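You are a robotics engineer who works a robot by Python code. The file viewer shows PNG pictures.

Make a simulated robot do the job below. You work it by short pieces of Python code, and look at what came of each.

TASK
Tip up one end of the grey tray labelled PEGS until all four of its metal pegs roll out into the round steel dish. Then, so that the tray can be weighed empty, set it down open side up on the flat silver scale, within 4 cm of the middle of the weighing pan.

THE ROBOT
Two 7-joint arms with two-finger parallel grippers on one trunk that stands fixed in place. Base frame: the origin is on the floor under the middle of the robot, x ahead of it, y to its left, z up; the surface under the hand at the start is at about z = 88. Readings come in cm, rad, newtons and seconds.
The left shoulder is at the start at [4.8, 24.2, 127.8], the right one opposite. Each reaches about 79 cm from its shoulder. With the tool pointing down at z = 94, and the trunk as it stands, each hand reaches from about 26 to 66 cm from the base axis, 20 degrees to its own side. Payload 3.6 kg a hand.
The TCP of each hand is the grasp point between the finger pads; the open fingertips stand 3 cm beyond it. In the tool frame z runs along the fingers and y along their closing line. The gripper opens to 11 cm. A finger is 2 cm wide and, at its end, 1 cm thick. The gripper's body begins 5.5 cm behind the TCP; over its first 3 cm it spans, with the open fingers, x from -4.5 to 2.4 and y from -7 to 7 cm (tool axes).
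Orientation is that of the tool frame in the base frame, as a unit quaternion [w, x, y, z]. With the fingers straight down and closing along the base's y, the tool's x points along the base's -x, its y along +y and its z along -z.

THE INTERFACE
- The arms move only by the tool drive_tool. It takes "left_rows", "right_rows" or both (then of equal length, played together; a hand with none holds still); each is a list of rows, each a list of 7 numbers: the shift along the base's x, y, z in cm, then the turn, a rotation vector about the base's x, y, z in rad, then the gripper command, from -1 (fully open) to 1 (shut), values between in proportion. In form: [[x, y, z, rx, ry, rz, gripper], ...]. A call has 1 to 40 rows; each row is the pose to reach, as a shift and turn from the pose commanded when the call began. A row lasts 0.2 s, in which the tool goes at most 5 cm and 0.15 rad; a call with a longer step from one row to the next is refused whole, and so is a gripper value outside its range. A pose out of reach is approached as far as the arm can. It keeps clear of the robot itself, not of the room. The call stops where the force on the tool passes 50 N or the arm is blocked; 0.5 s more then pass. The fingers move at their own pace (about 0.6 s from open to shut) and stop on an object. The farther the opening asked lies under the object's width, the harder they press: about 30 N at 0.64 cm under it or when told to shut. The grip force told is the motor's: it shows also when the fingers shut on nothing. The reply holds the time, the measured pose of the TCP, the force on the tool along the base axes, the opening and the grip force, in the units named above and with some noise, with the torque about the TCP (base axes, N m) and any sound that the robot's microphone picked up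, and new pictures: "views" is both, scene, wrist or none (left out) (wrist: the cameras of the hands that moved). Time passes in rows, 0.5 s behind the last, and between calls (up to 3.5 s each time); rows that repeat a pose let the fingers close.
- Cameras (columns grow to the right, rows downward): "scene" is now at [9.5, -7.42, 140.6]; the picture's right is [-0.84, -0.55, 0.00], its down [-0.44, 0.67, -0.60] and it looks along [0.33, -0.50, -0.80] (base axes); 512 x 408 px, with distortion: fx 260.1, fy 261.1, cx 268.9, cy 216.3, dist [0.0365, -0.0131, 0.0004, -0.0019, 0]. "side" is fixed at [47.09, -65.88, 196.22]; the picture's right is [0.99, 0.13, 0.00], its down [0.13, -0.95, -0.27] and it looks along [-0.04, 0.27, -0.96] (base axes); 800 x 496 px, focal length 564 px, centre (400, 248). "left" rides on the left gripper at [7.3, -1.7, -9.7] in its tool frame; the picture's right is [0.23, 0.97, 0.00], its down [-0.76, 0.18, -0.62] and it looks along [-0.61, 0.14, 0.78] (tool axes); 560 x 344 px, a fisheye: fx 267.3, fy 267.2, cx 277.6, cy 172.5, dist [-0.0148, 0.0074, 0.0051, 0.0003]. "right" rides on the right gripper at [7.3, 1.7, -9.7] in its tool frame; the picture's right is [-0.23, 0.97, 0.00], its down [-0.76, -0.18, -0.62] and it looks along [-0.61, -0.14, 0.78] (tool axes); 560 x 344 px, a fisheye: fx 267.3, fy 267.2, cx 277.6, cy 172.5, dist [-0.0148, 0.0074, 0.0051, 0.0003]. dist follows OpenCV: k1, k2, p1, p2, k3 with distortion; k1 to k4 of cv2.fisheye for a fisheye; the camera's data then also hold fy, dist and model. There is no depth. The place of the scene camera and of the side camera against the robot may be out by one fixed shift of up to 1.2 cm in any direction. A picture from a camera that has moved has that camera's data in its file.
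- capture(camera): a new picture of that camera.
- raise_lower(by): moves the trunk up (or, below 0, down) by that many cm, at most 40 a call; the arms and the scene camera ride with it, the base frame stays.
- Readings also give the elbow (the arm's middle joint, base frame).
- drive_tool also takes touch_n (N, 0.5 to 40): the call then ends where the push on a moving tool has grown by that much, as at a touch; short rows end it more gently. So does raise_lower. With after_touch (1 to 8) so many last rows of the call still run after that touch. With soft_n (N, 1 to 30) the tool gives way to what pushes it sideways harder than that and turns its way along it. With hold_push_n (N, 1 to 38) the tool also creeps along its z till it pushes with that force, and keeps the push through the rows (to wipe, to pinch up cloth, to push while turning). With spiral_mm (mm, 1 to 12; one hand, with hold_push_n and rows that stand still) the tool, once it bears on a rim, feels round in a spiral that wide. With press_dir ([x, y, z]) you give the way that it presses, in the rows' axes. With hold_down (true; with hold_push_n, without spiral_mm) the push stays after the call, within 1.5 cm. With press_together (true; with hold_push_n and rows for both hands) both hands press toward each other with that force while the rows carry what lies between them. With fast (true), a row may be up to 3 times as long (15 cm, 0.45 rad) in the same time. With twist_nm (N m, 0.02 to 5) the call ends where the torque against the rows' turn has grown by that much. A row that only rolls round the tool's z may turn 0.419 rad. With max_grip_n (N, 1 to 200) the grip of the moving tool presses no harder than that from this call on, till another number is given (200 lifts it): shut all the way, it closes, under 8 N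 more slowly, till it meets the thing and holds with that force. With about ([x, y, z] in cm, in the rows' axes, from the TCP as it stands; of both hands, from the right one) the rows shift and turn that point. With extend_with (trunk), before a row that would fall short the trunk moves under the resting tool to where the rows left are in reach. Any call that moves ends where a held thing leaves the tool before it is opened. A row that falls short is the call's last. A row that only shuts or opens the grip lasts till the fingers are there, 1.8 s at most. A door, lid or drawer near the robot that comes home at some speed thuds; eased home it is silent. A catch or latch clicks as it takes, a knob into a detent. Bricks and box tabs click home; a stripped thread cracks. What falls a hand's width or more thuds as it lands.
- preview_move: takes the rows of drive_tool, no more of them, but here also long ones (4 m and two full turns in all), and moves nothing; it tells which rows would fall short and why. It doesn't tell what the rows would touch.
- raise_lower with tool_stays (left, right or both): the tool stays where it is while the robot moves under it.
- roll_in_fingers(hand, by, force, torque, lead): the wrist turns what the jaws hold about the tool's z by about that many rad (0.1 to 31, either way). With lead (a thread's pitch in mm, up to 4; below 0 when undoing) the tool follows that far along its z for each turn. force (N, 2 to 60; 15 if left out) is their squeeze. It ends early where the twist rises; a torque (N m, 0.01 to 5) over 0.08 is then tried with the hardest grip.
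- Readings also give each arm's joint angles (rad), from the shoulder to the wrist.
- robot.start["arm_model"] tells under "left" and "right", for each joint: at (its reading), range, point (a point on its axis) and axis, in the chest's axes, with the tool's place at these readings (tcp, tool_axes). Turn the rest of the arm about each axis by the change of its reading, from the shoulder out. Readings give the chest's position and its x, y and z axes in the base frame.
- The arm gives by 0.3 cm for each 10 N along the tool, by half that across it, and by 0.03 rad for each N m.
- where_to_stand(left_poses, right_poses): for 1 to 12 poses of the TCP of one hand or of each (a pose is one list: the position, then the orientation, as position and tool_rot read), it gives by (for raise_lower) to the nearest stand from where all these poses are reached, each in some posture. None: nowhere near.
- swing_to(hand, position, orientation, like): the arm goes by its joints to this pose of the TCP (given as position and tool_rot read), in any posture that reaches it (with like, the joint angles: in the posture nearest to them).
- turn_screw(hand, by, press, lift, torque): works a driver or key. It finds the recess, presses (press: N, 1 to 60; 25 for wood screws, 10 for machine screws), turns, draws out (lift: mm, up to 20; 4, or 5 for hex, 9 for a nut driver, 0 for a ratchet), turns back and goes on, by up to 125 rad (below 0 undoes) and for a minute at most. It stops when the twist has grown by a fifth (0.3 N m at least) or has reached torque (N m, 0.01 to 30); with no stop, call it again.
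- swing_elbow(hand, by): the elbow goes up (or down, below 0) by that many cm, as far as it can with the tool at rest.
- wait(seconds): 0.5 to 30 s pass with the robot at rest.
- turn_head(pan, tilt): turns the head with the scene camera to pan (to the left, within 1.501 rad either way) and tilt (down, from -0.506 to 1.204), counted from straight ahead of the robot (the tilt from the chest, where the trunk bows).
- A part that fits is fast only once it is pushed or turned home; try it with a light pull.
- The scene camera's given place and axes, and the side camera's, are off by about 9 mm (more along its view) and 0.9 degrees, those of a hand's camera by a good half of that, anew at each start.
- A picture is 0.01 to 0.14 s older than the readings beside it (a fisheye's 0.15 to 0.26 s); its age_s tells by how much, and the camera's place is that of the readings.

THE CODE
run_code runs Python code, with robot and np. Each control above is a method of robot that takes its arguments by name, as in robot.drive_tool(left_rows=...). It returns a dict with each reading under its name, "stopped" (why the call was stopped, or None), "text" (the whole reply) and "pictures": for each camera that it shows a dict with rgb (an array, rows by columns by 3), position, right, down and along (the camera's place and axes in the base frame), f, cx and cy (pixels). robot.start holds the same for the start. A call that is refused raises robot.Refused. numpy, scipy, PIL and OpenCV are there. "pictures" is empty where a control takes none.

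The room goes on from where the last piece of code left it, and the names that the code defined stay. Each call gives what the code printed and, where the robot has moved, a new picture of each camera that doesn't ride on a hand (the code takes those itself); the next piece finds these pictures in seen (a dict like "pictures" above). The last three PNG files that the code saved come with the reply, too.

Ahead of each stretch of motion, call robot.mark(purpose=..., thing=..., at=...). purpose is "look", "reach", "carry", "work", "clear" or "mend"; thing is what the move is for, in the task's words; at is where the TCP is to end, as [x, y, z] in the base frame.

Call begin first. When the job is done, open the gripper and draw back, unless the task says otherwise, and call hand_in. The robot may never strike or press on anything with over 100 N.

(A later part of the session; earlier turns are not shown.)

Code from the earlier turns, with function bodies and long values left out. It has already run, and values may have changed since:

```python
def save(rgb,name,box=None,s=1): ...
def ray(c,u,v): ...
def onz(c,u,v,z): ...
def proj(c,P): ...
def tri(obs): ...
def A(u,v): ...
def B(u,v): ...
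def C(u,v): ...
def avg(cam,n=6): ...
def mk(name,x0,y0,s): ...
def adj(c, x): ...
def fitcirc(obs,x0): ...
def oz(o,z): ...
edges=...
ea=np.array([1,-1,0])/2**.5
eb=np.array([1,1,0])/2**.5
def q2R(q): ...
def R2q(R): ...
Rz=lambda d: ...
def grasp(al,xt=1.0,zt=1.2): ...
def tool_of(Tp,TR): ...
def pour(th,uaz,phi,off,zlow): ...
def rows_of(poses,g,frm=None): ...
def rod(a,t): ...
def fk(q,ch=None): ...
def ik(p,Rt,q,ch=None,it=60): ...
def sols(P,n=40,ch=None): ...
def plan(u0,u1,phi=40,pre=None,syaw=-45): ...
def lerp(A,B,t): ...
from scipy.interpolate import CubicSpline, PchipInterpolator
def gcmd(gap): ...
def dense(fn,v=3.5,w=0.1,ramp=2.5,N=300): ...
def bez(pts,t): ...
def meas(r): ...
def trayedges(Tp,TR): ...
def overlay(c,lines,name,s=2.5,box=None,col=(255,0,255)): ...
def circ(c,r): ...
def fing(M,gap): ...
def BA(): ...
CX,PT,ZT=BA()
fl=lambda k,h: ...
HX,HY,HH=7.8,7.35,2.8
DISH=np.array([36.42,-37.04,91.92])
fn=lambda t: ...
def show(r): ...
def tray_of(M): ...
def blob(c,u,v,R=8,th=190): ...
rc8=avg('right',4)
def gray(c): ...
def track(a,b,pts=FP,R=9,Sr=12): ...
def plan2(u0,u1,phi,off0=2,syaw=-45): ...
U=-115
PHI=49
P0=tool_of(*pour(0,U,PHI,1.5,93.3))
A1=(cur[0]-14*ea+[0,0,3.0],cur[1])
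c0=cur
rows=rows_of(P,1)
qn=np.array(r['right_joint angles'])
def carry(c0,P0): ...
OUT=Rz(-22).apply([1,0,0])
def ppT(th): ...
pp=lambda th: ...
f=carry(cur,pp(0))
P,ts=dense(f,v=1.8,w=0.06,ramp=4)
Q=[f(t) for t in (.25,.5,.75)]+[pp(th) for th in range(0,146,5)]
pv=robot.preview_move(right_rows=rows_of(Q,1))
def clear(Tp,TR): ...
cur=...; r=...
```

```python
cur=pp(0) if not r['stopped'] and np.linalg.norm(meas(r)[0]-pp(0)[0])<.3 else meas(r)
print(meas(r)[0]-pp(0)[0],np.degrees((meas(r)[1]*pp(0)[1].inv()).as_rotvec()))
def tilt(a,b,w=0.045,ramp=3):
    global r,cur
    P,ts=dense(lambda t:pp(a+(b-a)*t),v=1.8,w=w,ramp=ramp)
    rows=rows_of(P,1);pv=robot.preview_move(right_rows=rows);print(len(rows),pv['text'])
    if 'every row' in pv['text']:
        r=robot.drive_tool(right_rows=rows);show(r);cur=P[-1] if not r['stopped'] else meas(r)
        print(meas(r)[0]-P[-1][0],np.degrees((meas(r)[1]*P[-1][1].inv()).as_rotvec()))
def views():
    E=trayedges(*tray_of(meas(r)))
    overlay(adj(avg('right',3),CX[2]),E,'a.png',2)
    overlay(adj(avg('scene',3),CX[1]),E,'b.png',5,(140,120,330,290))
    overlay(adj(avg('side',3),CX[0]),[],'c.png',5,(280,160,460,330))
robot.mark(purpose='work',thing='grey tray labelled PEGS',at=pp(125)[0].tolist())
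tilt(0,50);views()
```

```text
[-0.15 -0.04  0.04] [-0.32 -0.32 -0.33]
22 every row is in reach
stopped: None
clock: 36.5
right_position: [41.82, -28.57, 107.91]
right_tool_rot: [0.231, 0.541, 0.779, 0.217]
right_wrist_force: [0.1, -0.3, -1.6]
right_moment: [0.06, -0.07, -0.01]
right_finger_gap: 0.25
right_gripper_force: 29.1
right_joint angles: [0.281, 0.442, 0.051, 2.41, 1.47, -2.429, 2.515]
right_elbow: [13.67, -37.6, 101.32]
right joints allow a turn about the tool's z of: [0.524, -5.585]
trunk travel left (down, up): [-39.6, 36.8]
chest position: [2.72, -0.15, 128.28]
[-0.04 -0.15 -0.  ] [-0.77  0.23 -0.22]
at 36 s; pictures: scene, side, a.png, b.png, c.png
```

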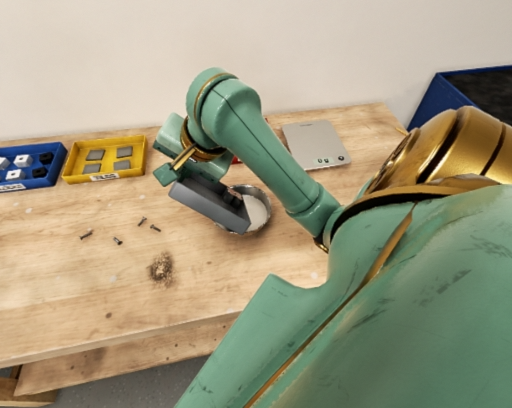

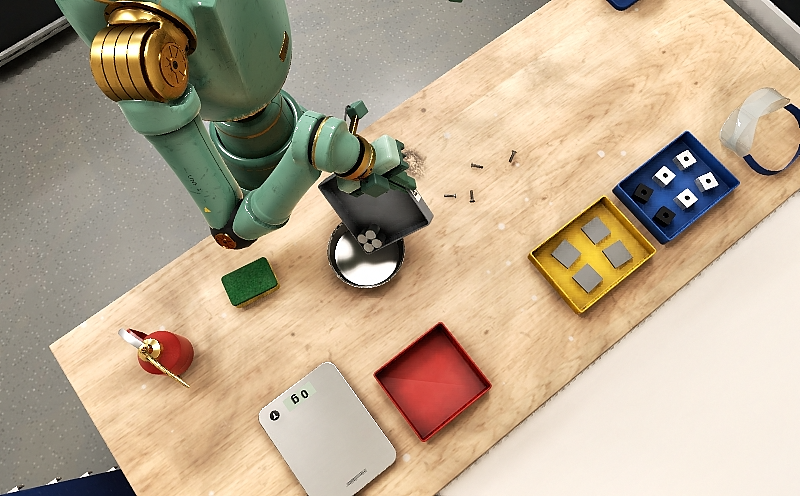

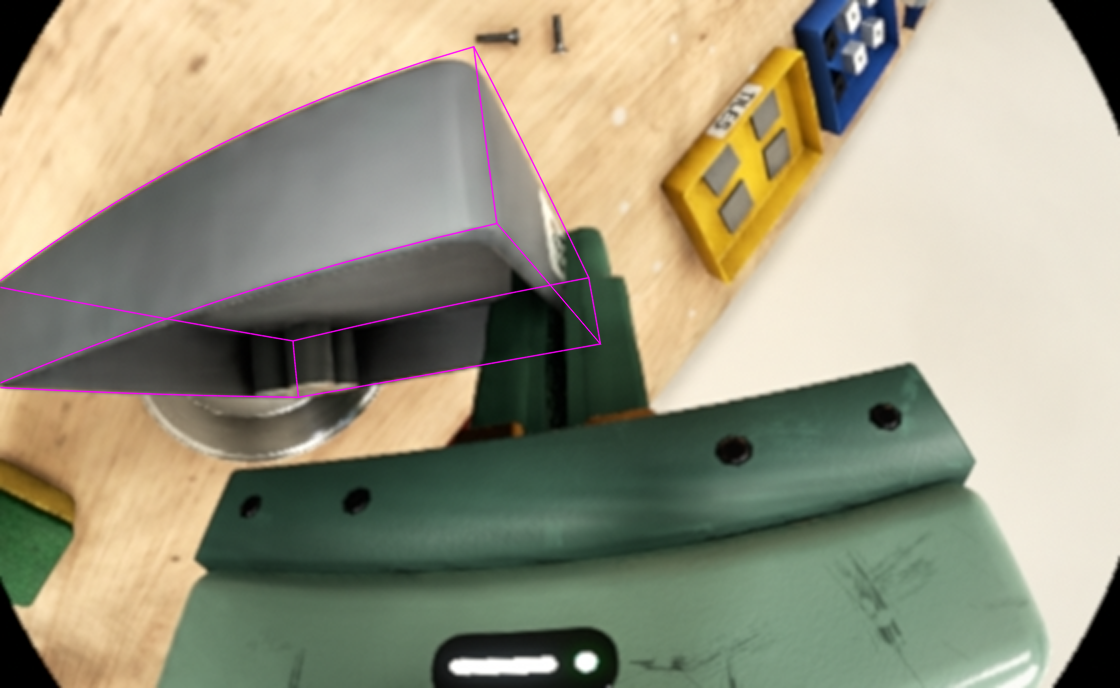

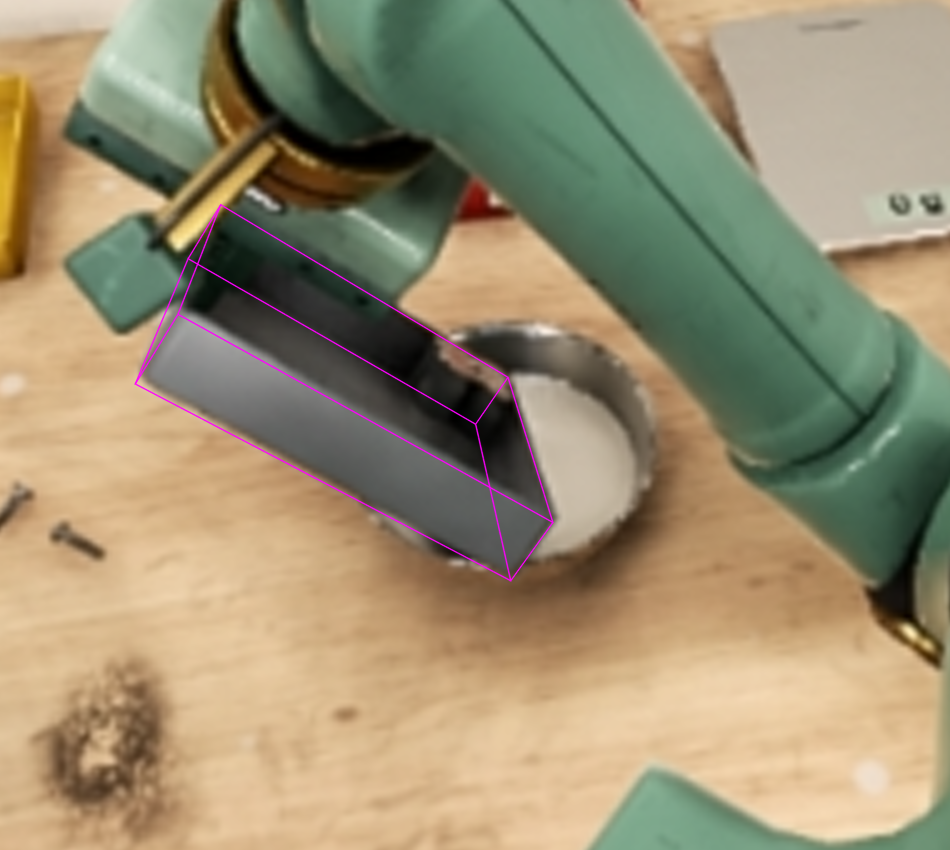

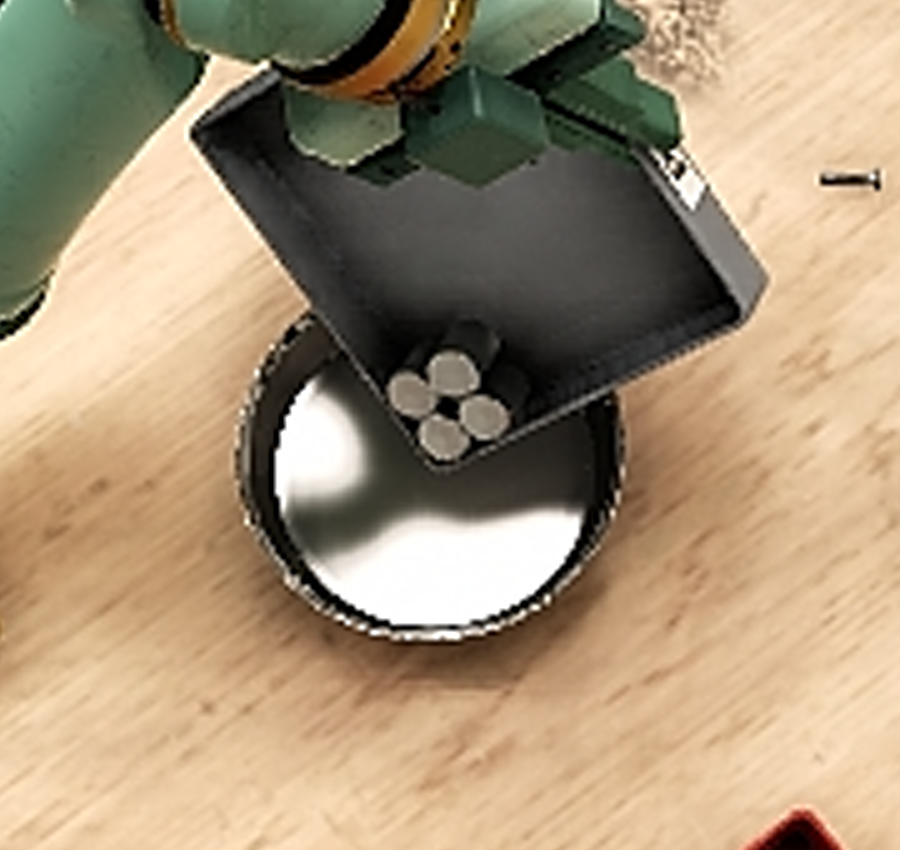

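```python
def ppT(th):
    Tp,TR=pour(th,np.interp(th,[20,110],[-103,-110]),np.interp(th,[0,70,105],[51,51,46]),float(PchipInterpolator([0,35,90,150],[1.5,1.5,-2.8,-2.8])(th)),np.interp(th,[0,45,80,108],[93.3,92.7,92.6,92.0]))
    return Tp+OUT*np.interp(th,[70,100],[1,0]),TR
print([clear(*ppT(th)) for th in range(50,146,5)])
tilt(50,122,w=0.05,ramp=4);views()
```

```text
[4.1, 4.0, 3.8, 3.5, 3.1, 2.7, 2.3, 2.0, 1.9, 1.9, 2.0, 2.1, 2.2, 2.4, 2.6, 2.9, 3.1, 3.3, 3.6, 3.5]
29 every row is in reach
stopped: None
clock: 42.7
right_position: [37.5, -44.47, 106.01]
right_tool_rot: [-0.01, 0.567, 0.452, 0.688]
right_wrist_force: [-0.1, -0.5, -1.2]
right_moment: [-0.1, -0.03, 0.0]
right_finger_gap: 0.25
right_gripper_force: 29.4
right_joint angles: [0.075, 0.251, 0.967, 1.766, 2.351, -1.991, 1.967]
right_elbow: [6.14, -34.57, 98.57]
right joints allow a turn about the tool's z of: [1.92, -5.585]
trunk travel left (down, up): [-39.6, 36.8]
chest position: [2.69, -0.14, 128.29]
[ 0.08 -0.07 -0.  ] [-0.46  0.41  0.  ]
at 43 s; pictures: scene, side, a.png, b.png, c.png
```

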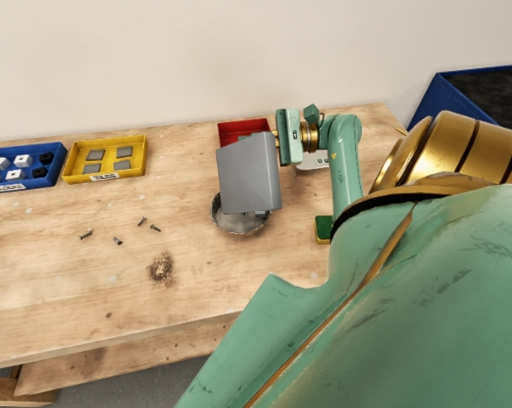

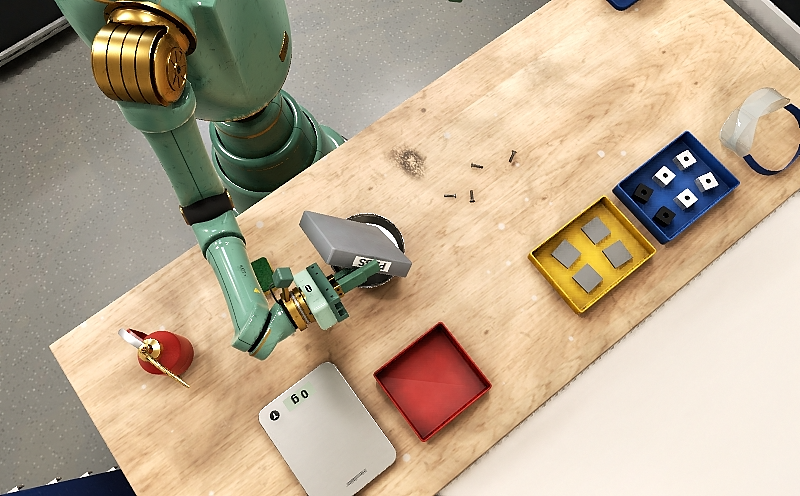

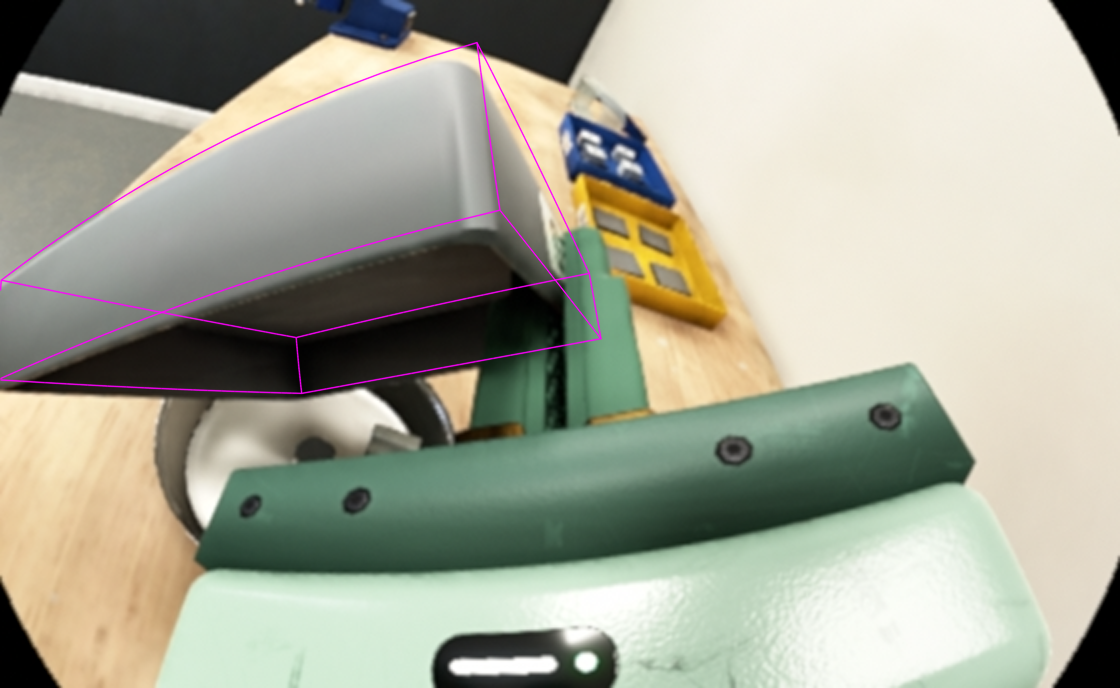

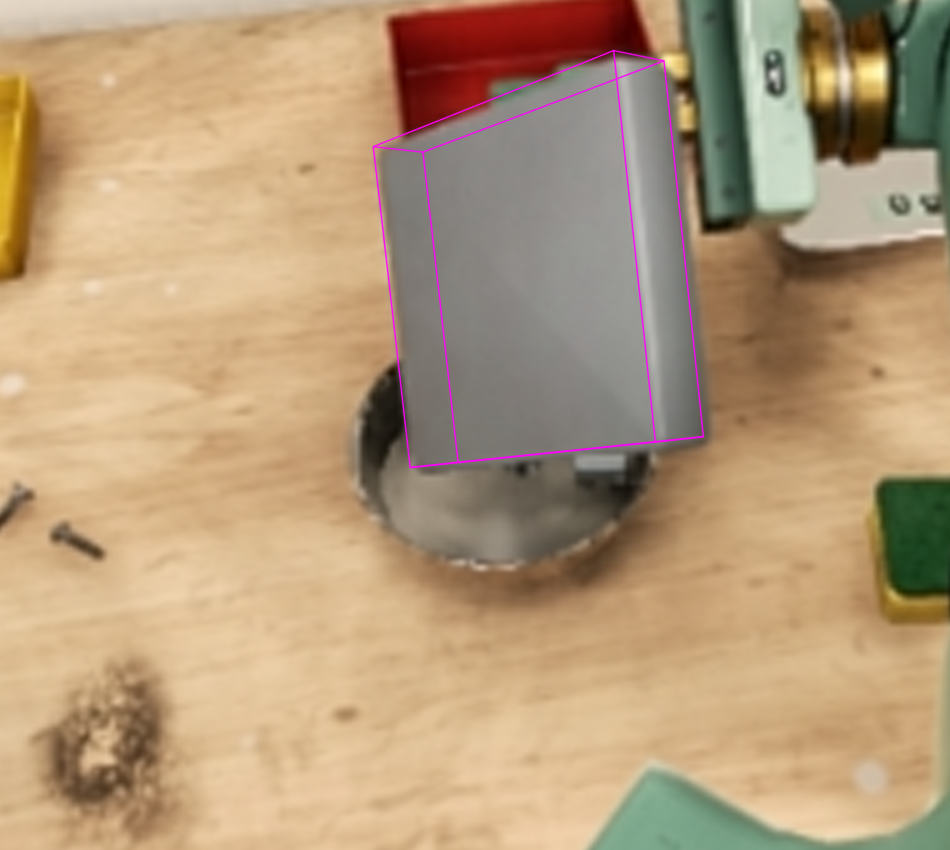

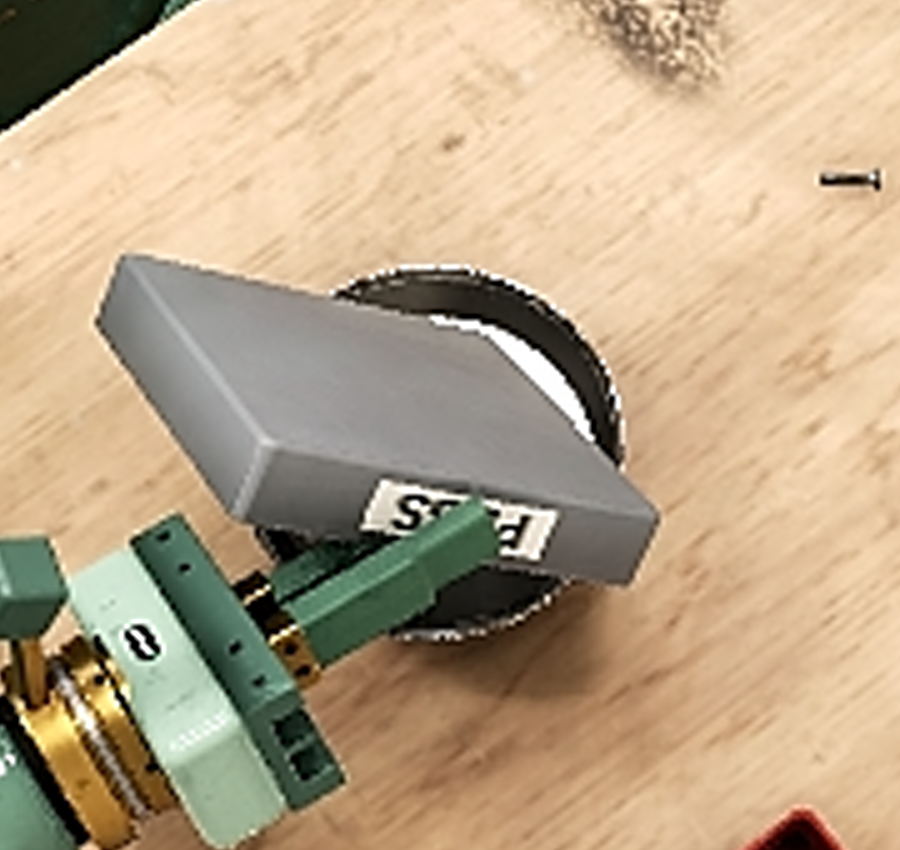

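```python
zs=89.66
E={k:np.mean([[oz(o,zs)@ea,oz(o,zs)@eb] for o in v],0) for k,v in edges.items()};print(E)
ca=(E['near'][0]+E['far'][0])/2;cb=(E['left'][1]+E['right'][1])/2
SCc=ca*ea+cb*eb+[0,0,zs];SC=SCc+1.4*ea;print(SCc,SC)
PL=tool_of(SC,Rz(-45));AB=(PL[0]+[0,0,1.2],PL[1])
c0=cur
def wc(P): return P[0]-19*P[1].apply([0,0,1])
def fn(t):
    s=np.clip(t/.85,0,1);s=0.5*s+0.5*(3*s*s-2*s**3) if s<1 else 1
    R=lerp(c0,AB,s)[1]
    w=bez([wc(c0),wc(c0)+[3,0,9],wc(AB)+[0,0,11],wc(AB)],t)
    return w+19*R.apply([0,0,1]),R
P,ts=dense(fn,v=2.2,w=0.09,ramp=4)
for p in P:
    T=tray_of(p);pts=np.vstack(trayedges(*T));i=pts[:,2].argmin()
    print(p[0],'low',pts[i],'amax',round((pts@ea).max(),1),'dish',clear(*T))
rows=rows_of(P,1);print(len(rows),robot.preview_move(right_rows=rows_of(P+[PL],1))['text'])
```

```text
{'near': array([ 63.96, -26.25]), 'left': array([ 74.85, -18.11]), 'far': array([ 85.7 , -25.44]), 'right': array([ 74.32, -34.76])}
[ 34.22 -71.6   89.66] [ 35.21 -72.59  89.66]
[ 37.54 -44.39 106.14] low [ 37.42 -34.71  91.91] amax 62.5 dish 2.8
[ 37.75 -44.39 106.24] low [ 37.48 -35.34  91.61] amax 62.8 dish 3.1
[ 37.99 -44.46 106.2 ] low [ 37.49 -36.38  91.01] amax 63.2 dish 3.8
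[ 38.25 -44.65 105.91] low [ 37.44 -37.93  90.09] amax 63.7 dish 2.9
[ 38.44 -44.95 105.47] low [ 37.32 -39.64  89.14] amax 64.3 dish 1.7
[ 38.6  -45.36 104.94] low [ 37.17 -41.5   88.23] amax 64.9 dish 0.5
[ 38.71 -45.88 104.36] low [ 36.99 -43.5   87.4 ] amax 65.6 dish 0.0
[ 38.8  -46.51 103.75] low [ 37.55 -42.92  86.65] amax 66.4 dish 0.0
[ 38.86 -47.22 103.14] low [ 37.31 -45.15  85.82] amax 67.2 dish 0.0
[ 38.9  -48.04 102.54] low [ 37.06 -47.49  85.13] amax 68.1 dish 1.2
[ 38.92 -48.93 101.97] low [ 36.8  -49.91  84.61] amax 69.0 dish 2.8
[ 38.93 -49.91 101.43] low [ 36.54 -52.41  84.26] amax 69.9 dish 4.2
[ 38.93 -50.96 100.94] low [ 36.29 -54.96  84.09] amax 70.9 dish 5.6
[ 38.92 -52.06 100.5 ] low [ 36.05 -57.54  84.1 ] amax 71.9 dish 6.8
[ 38.9  -53.23 100.11] low [ 35.83 -60.13  84.3 ] amax 72.9 dish 7.8
[ 38.88 -54.44  99.78] low [ 35.62 -62.71  84.69] amax 74.0 dish 8.6
[ 38.86 -55.68  99.51] low [ 35.43 -65.26  85.25] amax 75.1 dish 9.3
[ 38.84 -56.95  99.31] low [ 35.28 -67.76  85.99] amax 76.1 dish 9.7
[ 38.83 -58.24  99.16] low [ 35.15 -70.19  86.89] amax 77.2 dish 10.3
[ 38.82 -59.54  99.06] low [ 35.05 -72.53  87.94] amax 78.3 dish 11.1
[ 38.83 -60.83  99.  ] low [ 35.   -74.77  89.11] amax 79.3 dish 12.1
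[ 38.84 -62.11  98.97] low [ 34.98 -76.88  90.39] amax 80.4 dish 13.2
[ 38.86 -63.36  98.93] low [ 35.   -78.86  91.73] amax 81.4 dish 14.4
[ 38.91 -64.58  98.84] low [ 35.06 -80.67  93.08] amax 82.3 dish 15.7
[ 38.97 -65.76  98.59] low [ 35.17 -82.32  94.31] amax 83.3 dish 16.9
[ 39.12 -66.5   97.43] low [ 34.74 -61.86  94.11] amax 83.9 dish 17.6
[ 39.24 -66.51  95.81] low [ 34.86 -61.88  92.49] amax 84.0 dish 17.5
[ 39.27 -66.52  94.72] low [ 34.89 -61.88  91.4 ] amax 84.0 dish 17.5
[ 39.27 -66.52  94.18] low [ 34.89 -61.88  90.86] amax 84.0 dish 17.5
29 every row is in reach
at 43 s; pictures: scene, side
```

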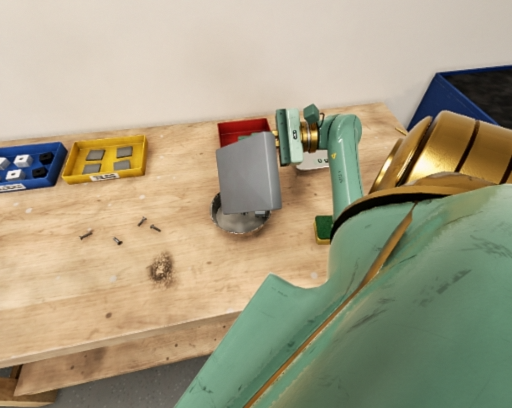

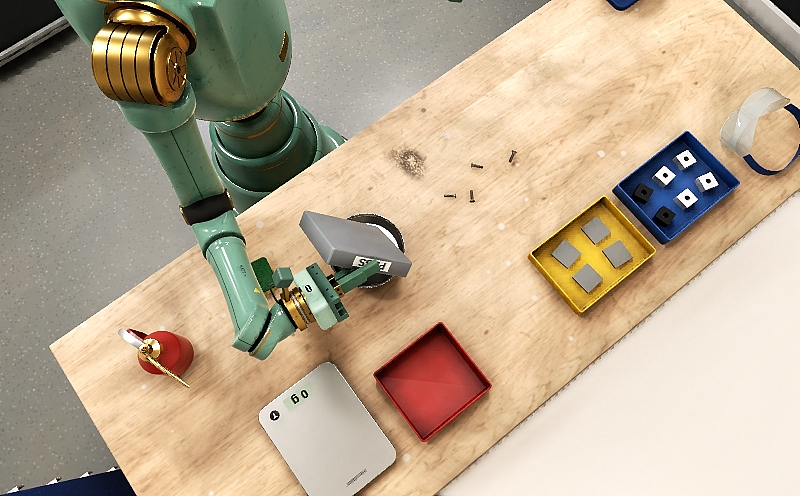

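```python
fn0=fn
CORN=np.array([[sx*HX,sy*HY,z] for sx in(1,-1) for sy in(1,-1) for z in(0,HH)])
def low(P): T=tray_of(P);return (T[0]+T[1].apply(CORN))[:,2].min()
hz=PchipInterpolator([0,.15,.35,.7,.85,1],[low(c0),94.8,95.3,94.8,93.5,low(AB)])
def fn(t):
    p,R=fn0(t);return p+[0,0,float(hz(t))-low((p,R))],R
P,ts=dense(fn,v=2.2,w=0.09,ramp=4)
for p in P:
    T=tray_of(p);pts=np.vstack(trayedges(*T));i=pts[:,2].argmin()
    m=(pts@eb>-15)&(pts@ea>69.5)
    print(p[0],'low',pts[i],'amax',round((pts@ea).max(),1),'dish',clear(*T),'over red',pts[m,2].min().round(1) if m.any() else None)
rows=rows_of(P,1);print(len(rows),robot.preview_move(right_rows=rows_of(P+[PL],1))['text'])
```

```text
[ 37.52 -44.39 106.54] low [ 37.42 -34.65  92.35] amax 62.5 dish 3.1 over red None
[ 37.71 -44.39 107.59] low [ 37.47 -35.23  93.03] amax 62.7 dish 3.8 over red None
[ 37.96 -44.45 108.98] low [ 37.49 -36.24  93.86] amax 63.1 dish 4.8 over red None
[ 38.22 -44.62 110.31] low [ 37.45 -37.74  94.56] amax 63.6 dish 6.0 over red None
[ 38.42 -44.9  111.11] low [ 37.34 -39.4   94.84] amax 64.2 dish 5.6 over red None
[ 38.58 -45.3  111.64] low [ 37.2  -41.22  94.98] amax 64.8 dish 4.4 over red None
[ 38.7  -45.79 112.02] low [ 37.02 -43.16  95.1 ] amax 65.5 dish 3.4 over red None
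[ 38.78 -46.39 112.24] low [ 36.83 -45.23  95.18] amax 66.2 dish 3.3 over red None
[ 38.85 -47.08 112.54] low [ 37.35 -44.71  95.25] amax 67.0 dish 3.4 over red None
[ 38.89 -47.86 112.69] low [ 37.11 -46.99  95.28] amax 67.9 dish 4.2 over red None
[ 38.92 -48.72 112.68] low [ 36.86 -49.36  95.3 ] amax 68.8 dish 6.0 over red None
[ 38.93 -49.67 112.53] low [ 36.61 -51.8   95.3 ] amax 69.7 dish 8.0 over red 107.0
[ 38.93 -50.68 112.23] low [ 36.36 -54.3   95.29] amax 70.6 dish 10.0 over red 104.8
[ 38.92 -51.76 111.8 ] low [ 36.12 -56.83  95.27] amax 71.6 dish 12.0 over red 102.5
[ 38.91 -52.89 111.24] low [ 35.89 -59.38  95.25] amax 72.6 dish 13.8 over red 100.3
[ 38.89 -54.06 110.55] low [ 35.68 -61.92  95.22] amax 73.7 dish 15.2 over red 98.6
[ 38.87 -55.28 109.73] low [ 35.49 -64.44  95.19] amax 74.7 dish 16.2 over red 99.2
[ 38.85 -56.52 108.79] low [ 35.33 -66.92  95.14] amax 75.8 dish 16.7 over red 100.0
[ 38.84 -57.79 107.74] low [ 35.19 -69.34  95.09] amax 76.8 dish 16.7 over red 100.2
[ 38.83 -59.06 106.59] low [ 35.08 -71.68  95.03] amax 77.9 dish 16.3 over red 100.1
[ 38.82 -60.33 105.34] low [ 35.01 -73.93  94.97] amax 78.9 dish 15.8 over red 99.8
[ 38.83 -61.6  104.  ] low [ 34.98 -76.06  94.89] amax 80.0 dish 15.5 over red 99.1
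[ 38.85 -62.84 102.57] low [ 34.98 -78.05  94.79] amax 81.0 dish 15.5 over red None
[ 38.89 -64.06 100.98] low [ 35.03 -79.91  94.59] amax 81.9 dish 15.9 over red None
[ 38.94 -65.22  99.19] low [ 35.12 -81.57  94.21] amax 82.8 dish 16.5 over red None
[ 39.   -66.24  97.31] low [ 35.24 -82.96  93.67] amax 83.6 dish 17.3 over red None
[ 39.2  -66.51  95.78] low [ 34.82 -61.87  92.46] amax 84.0 dish 17.5 over red None
[ 39.27 -66.52  94.72] low [ 34.88 -61.88  91.39] amax 84.0 dish 17.5 over red None
[ 39.27 -66.52  94.18] low [ 34.89 -61.88  90.86] amax 84.0 dish 17.5 over red None
29 every row is in reach
at 43 s; pictures: scene, side
```

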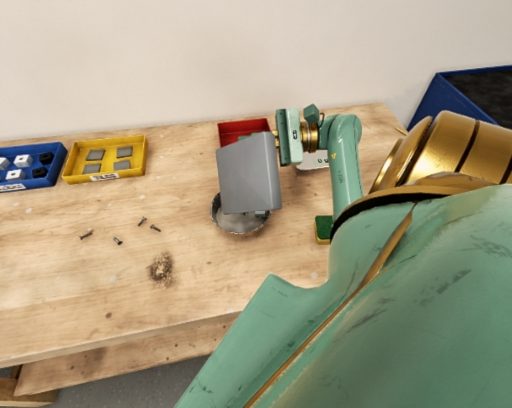

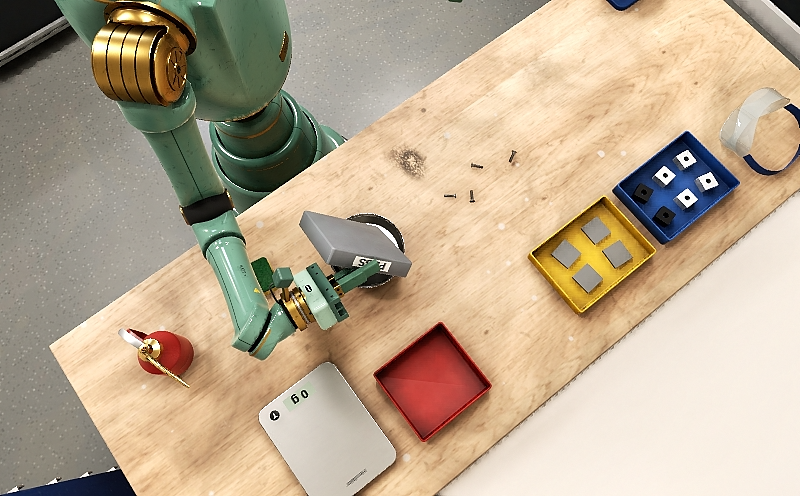

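```python
robot.mark(purpose='carry',thing='grey tray labelled PEGS',at=PL[0].tolist())
r=robot.drive_tool(right_rows=rows);show(r);cur=P[-1] if not r['stopped'] else meas(r)
T=tray_of(meas(r));print(T[0]-SC,T[1].as_euler('zyx',degrees=True))
overlay(adj(avg('right',3),CX[2]),trayedges(*T),'a.png',2)
overlay(adj(avg('scene',3),CX[1]),[],'b.png',5,(190,80,390,250))
overlay(adj(avg('side',3),CX[0]),[],'c.png',4,(240,190,500,496))
```

```text
stopped: None
clock: 49.1
right_position: [39.19, -66.67, 93.99]
right_tool_rot: [0.355, 0.355, 0.852, -0.15]
right_wrist_force: [-0.3, -0.7, -1.2]
right_moment: [0.06, -0.11, -0.01]
right_finger_gap: 0.25
right_gripper_force: 30.3
right_joint angles: [0.059, 0.503, 0.644, 1.595, 0.609, -1.297, 0.597]
right_elbow: [6.58, -40.49, 101.39]
right joints allow a turn about the tool's z of: [5.236, -4.887]
trunk travel left (down, up): [-39.6, 36.8]
chest position: [2.72, -0.15, 128.23]
[-0.11 -0.15  1.04] [-45.32  -0.08  -0.37]
at 49 s; pictures: scene, side, a.png, b.png, c.png
```

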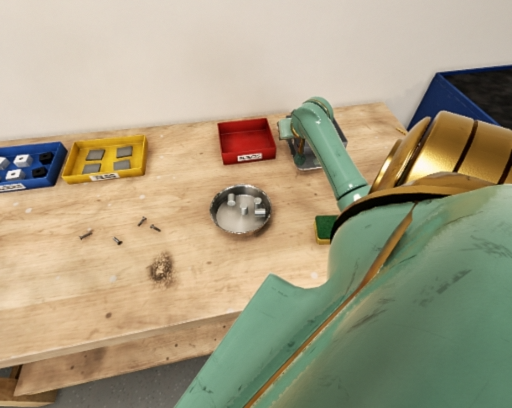

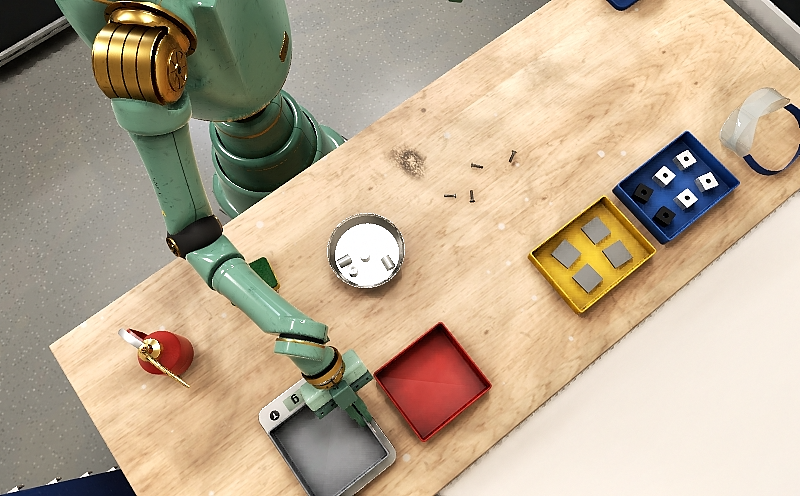

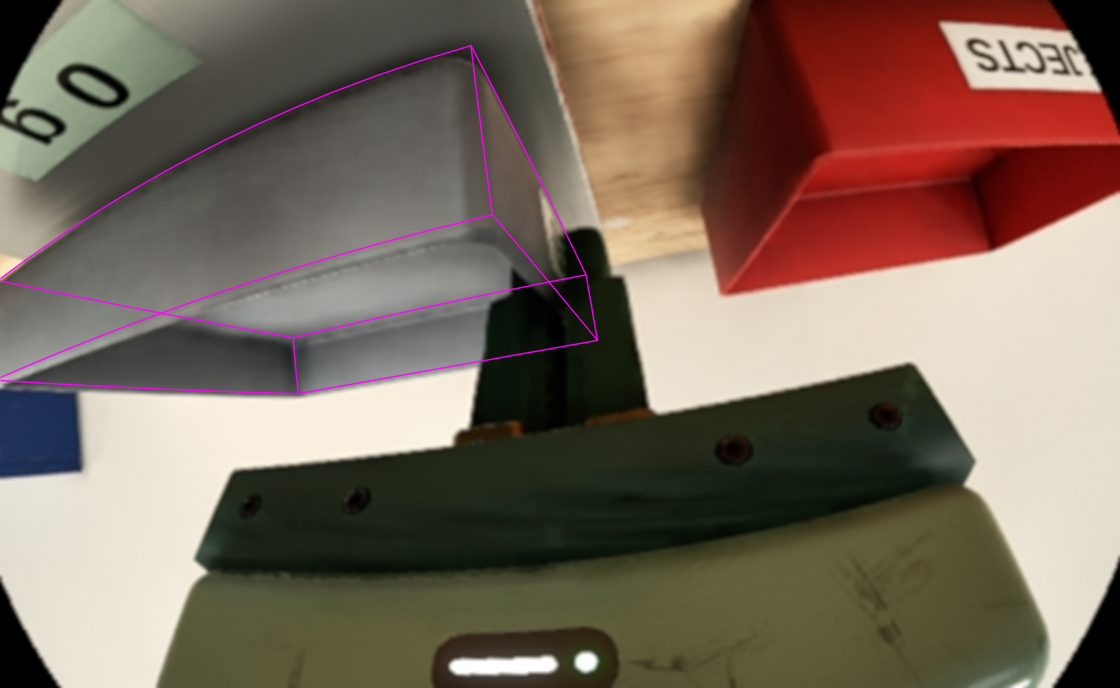

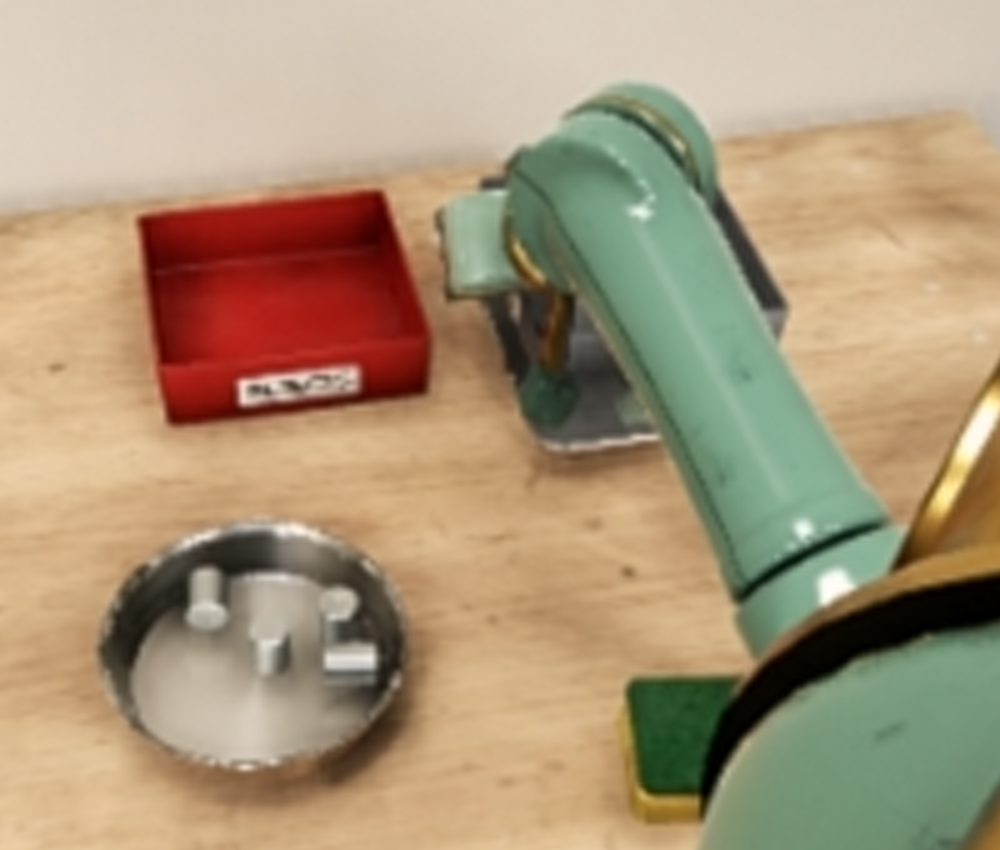

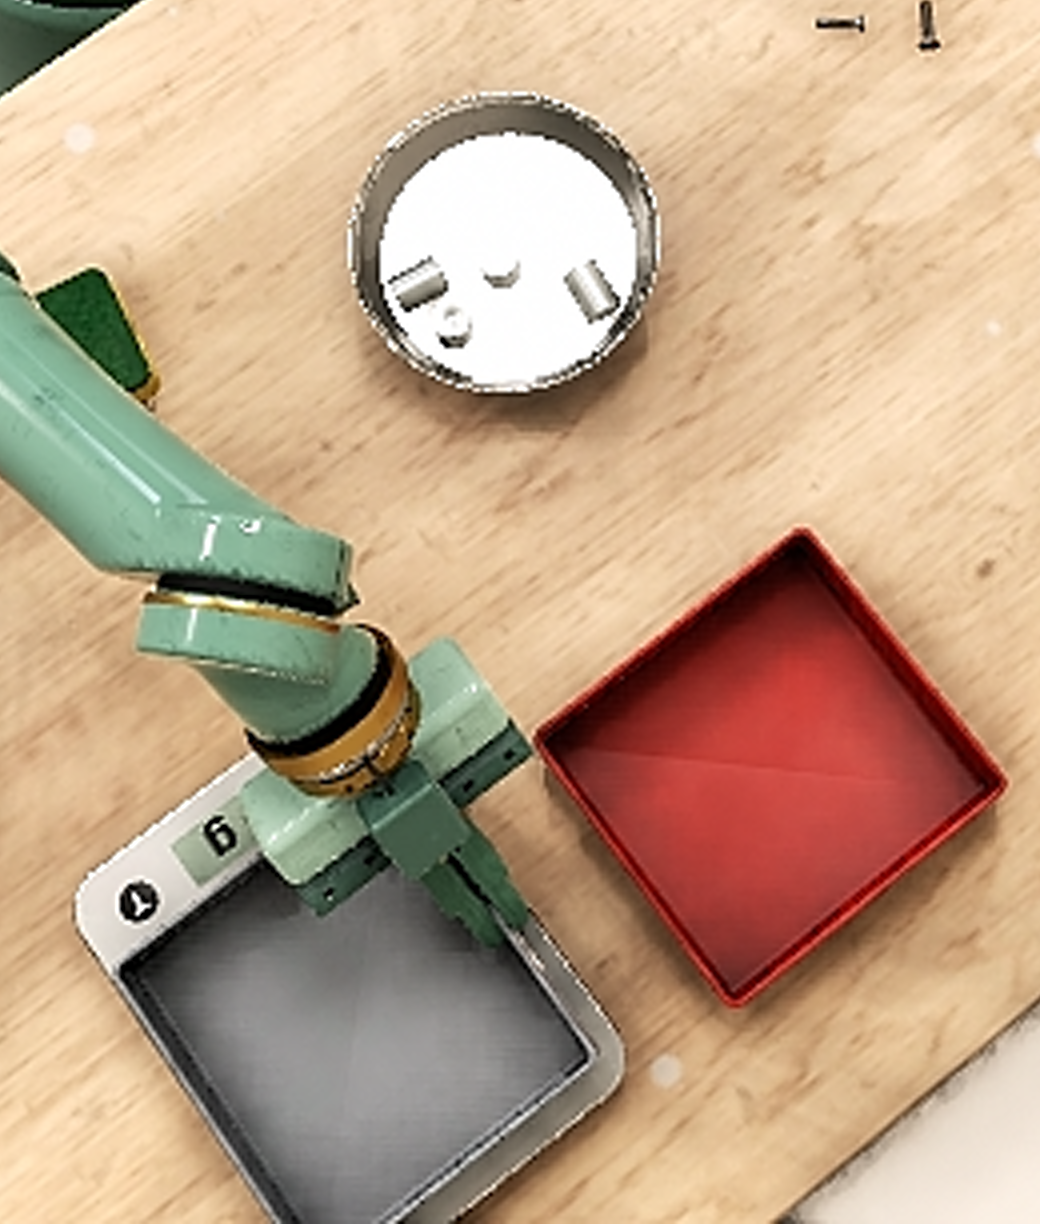

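```python
zz=[.25,.5,.7,.85,1.0,1.12,1.24,1.36,1.48,1.6,1.72]
rows=[[*(0.2*eb[:2]*min(1,(i+1)/3)),-z,0,0,0,1] for i,z in enumerate(zz)]
r=robot.drive_tool(right_rows=rows,touch_n=2.5);show(r);cur=meas(r)
T=tray_of(cur);print(T[0]-SC,T[1].as_euler('zyx',degrees=True))
overlay(adj(avg('right',3),CX[2]),[],'a.png',2)
```

```text
stopped: stopped in row 8 (right hand): the force on the tool changed by as much as was asked; the commanded pose now lies on the row's line, as far along as the tool got
clock: 51.2
right_position: [39.39, -66.45, 93.08]
right_tool_rot: [0.353, 0.355, 0.852, -0.15]
right_wrist_force: [-0.3, 0.3, -0.5]
right_moment: [0.07, -0.08, 0.03]
right_finger_gap: 0.25
right_gripper_force: 30.2
right_joint angles: [0.059, 0.494, 0.634, 1.573, 0.586, -1.26, 0.592]
right_elbow: [6.57, -40.49, 101.5]
right joints allow a turn about the tool's z of: [5.236, -4.887]
trunk travel left (down, up): [-39.5, 36.8]
chest position: [2.71, -0.14, 128.23]
stopped in row 8 (right hand): the force on the tool changed by as much as was asked; the commanded pose now lies on the row's line, as far along as the tool got
[0.07 0.08 0.14] [-45.36   0.11  -0.29]
at 51 s; pictures: scene, side, a.png
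```

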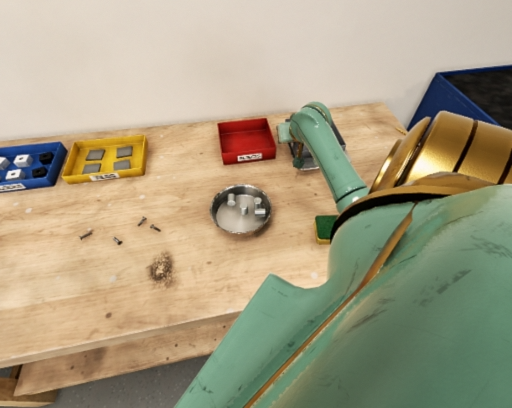

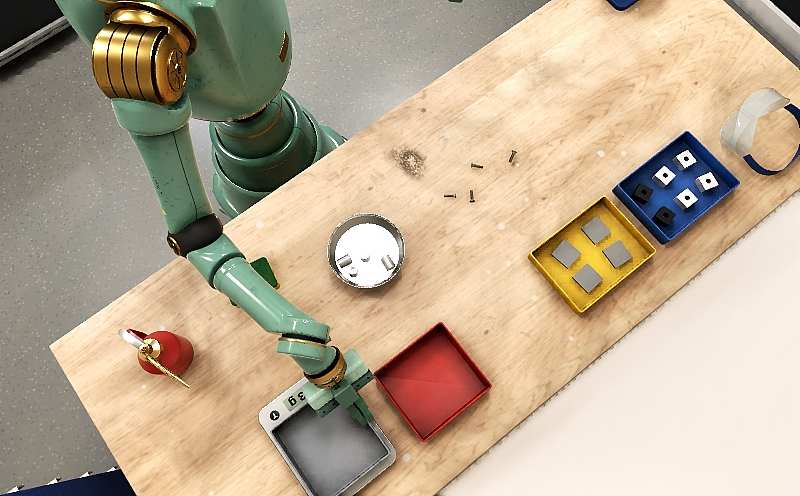

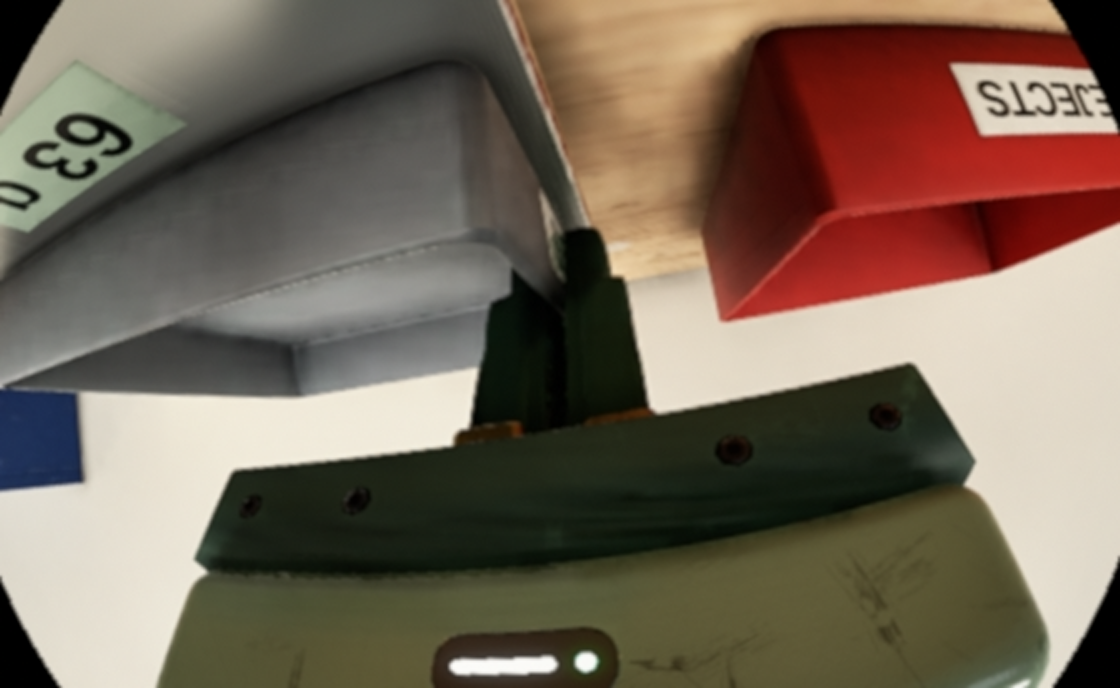

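```python
c0=cur;END=c0[0]-9*ea+3*eb+[0,0,16]
P,ts=dense(lambda t:(bez([c0[0],c0[0]-2*ea+[0,0,10],END],t),c0[1]),v=3,ramp=3)
gs=[gcmd(np.interp(p[0][2]-c0[0][2],[5,14],[2.6,11])) for p in P]
rows=[[0,0,0,0,0,0,gcmd(2.6)]]*2+rows_of(P,gs)
pv=robot.preview_move(right_rows=rows);print(pv['text'])
if 'every row' in pv['text']:
    robot.mark(purpose='clear',thing='grey tray labelled PEGS',at=END.tolist())
    r=robot.drive_tool(right_rows=rows);show(r);cur=meas(r)
    sdF=avg('side',4);scF=avg('scene',4)
    overlay(adj(avg('right',3),CX[2]),[],'a.png',2)
    overlay(adj(scF,CX[1]),[],'b.png',5,(190,80,390,250))
    overlay(adj(sdF,CX[0]),trayedges(SC,Rz(-45))[::3],'c.png',4,(240,190,500,496))
```

```text
every row is in reach
stopped: None
clock: 54.1
right_position: [35.16, -58.09, 109.05]
right_tool_rot: [0.356, 0.355, 0.851, -0.152]
right_wrist_force: [-0.4, 0.2, -0.2]
right_moment: [0.0, 0.01, 0.01]
right_finger_gap: 10.98
right_gripper_force: 0.1
right_joint angles: [0.148, 0.428, 0.75, 2.201, 0.944, -2.159, 0.951]
right_elbow: [8.67, -38.59, 100.85]
right joints allow a turn about the tool's z of: [6.283, -4.538]
trunk travel left (down, up): [-39.5, 36.8]
chest position: [2.71, -0.13, 128.23]
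at 54 s; pictures: scene, side, a.png, b.png, c.png
```

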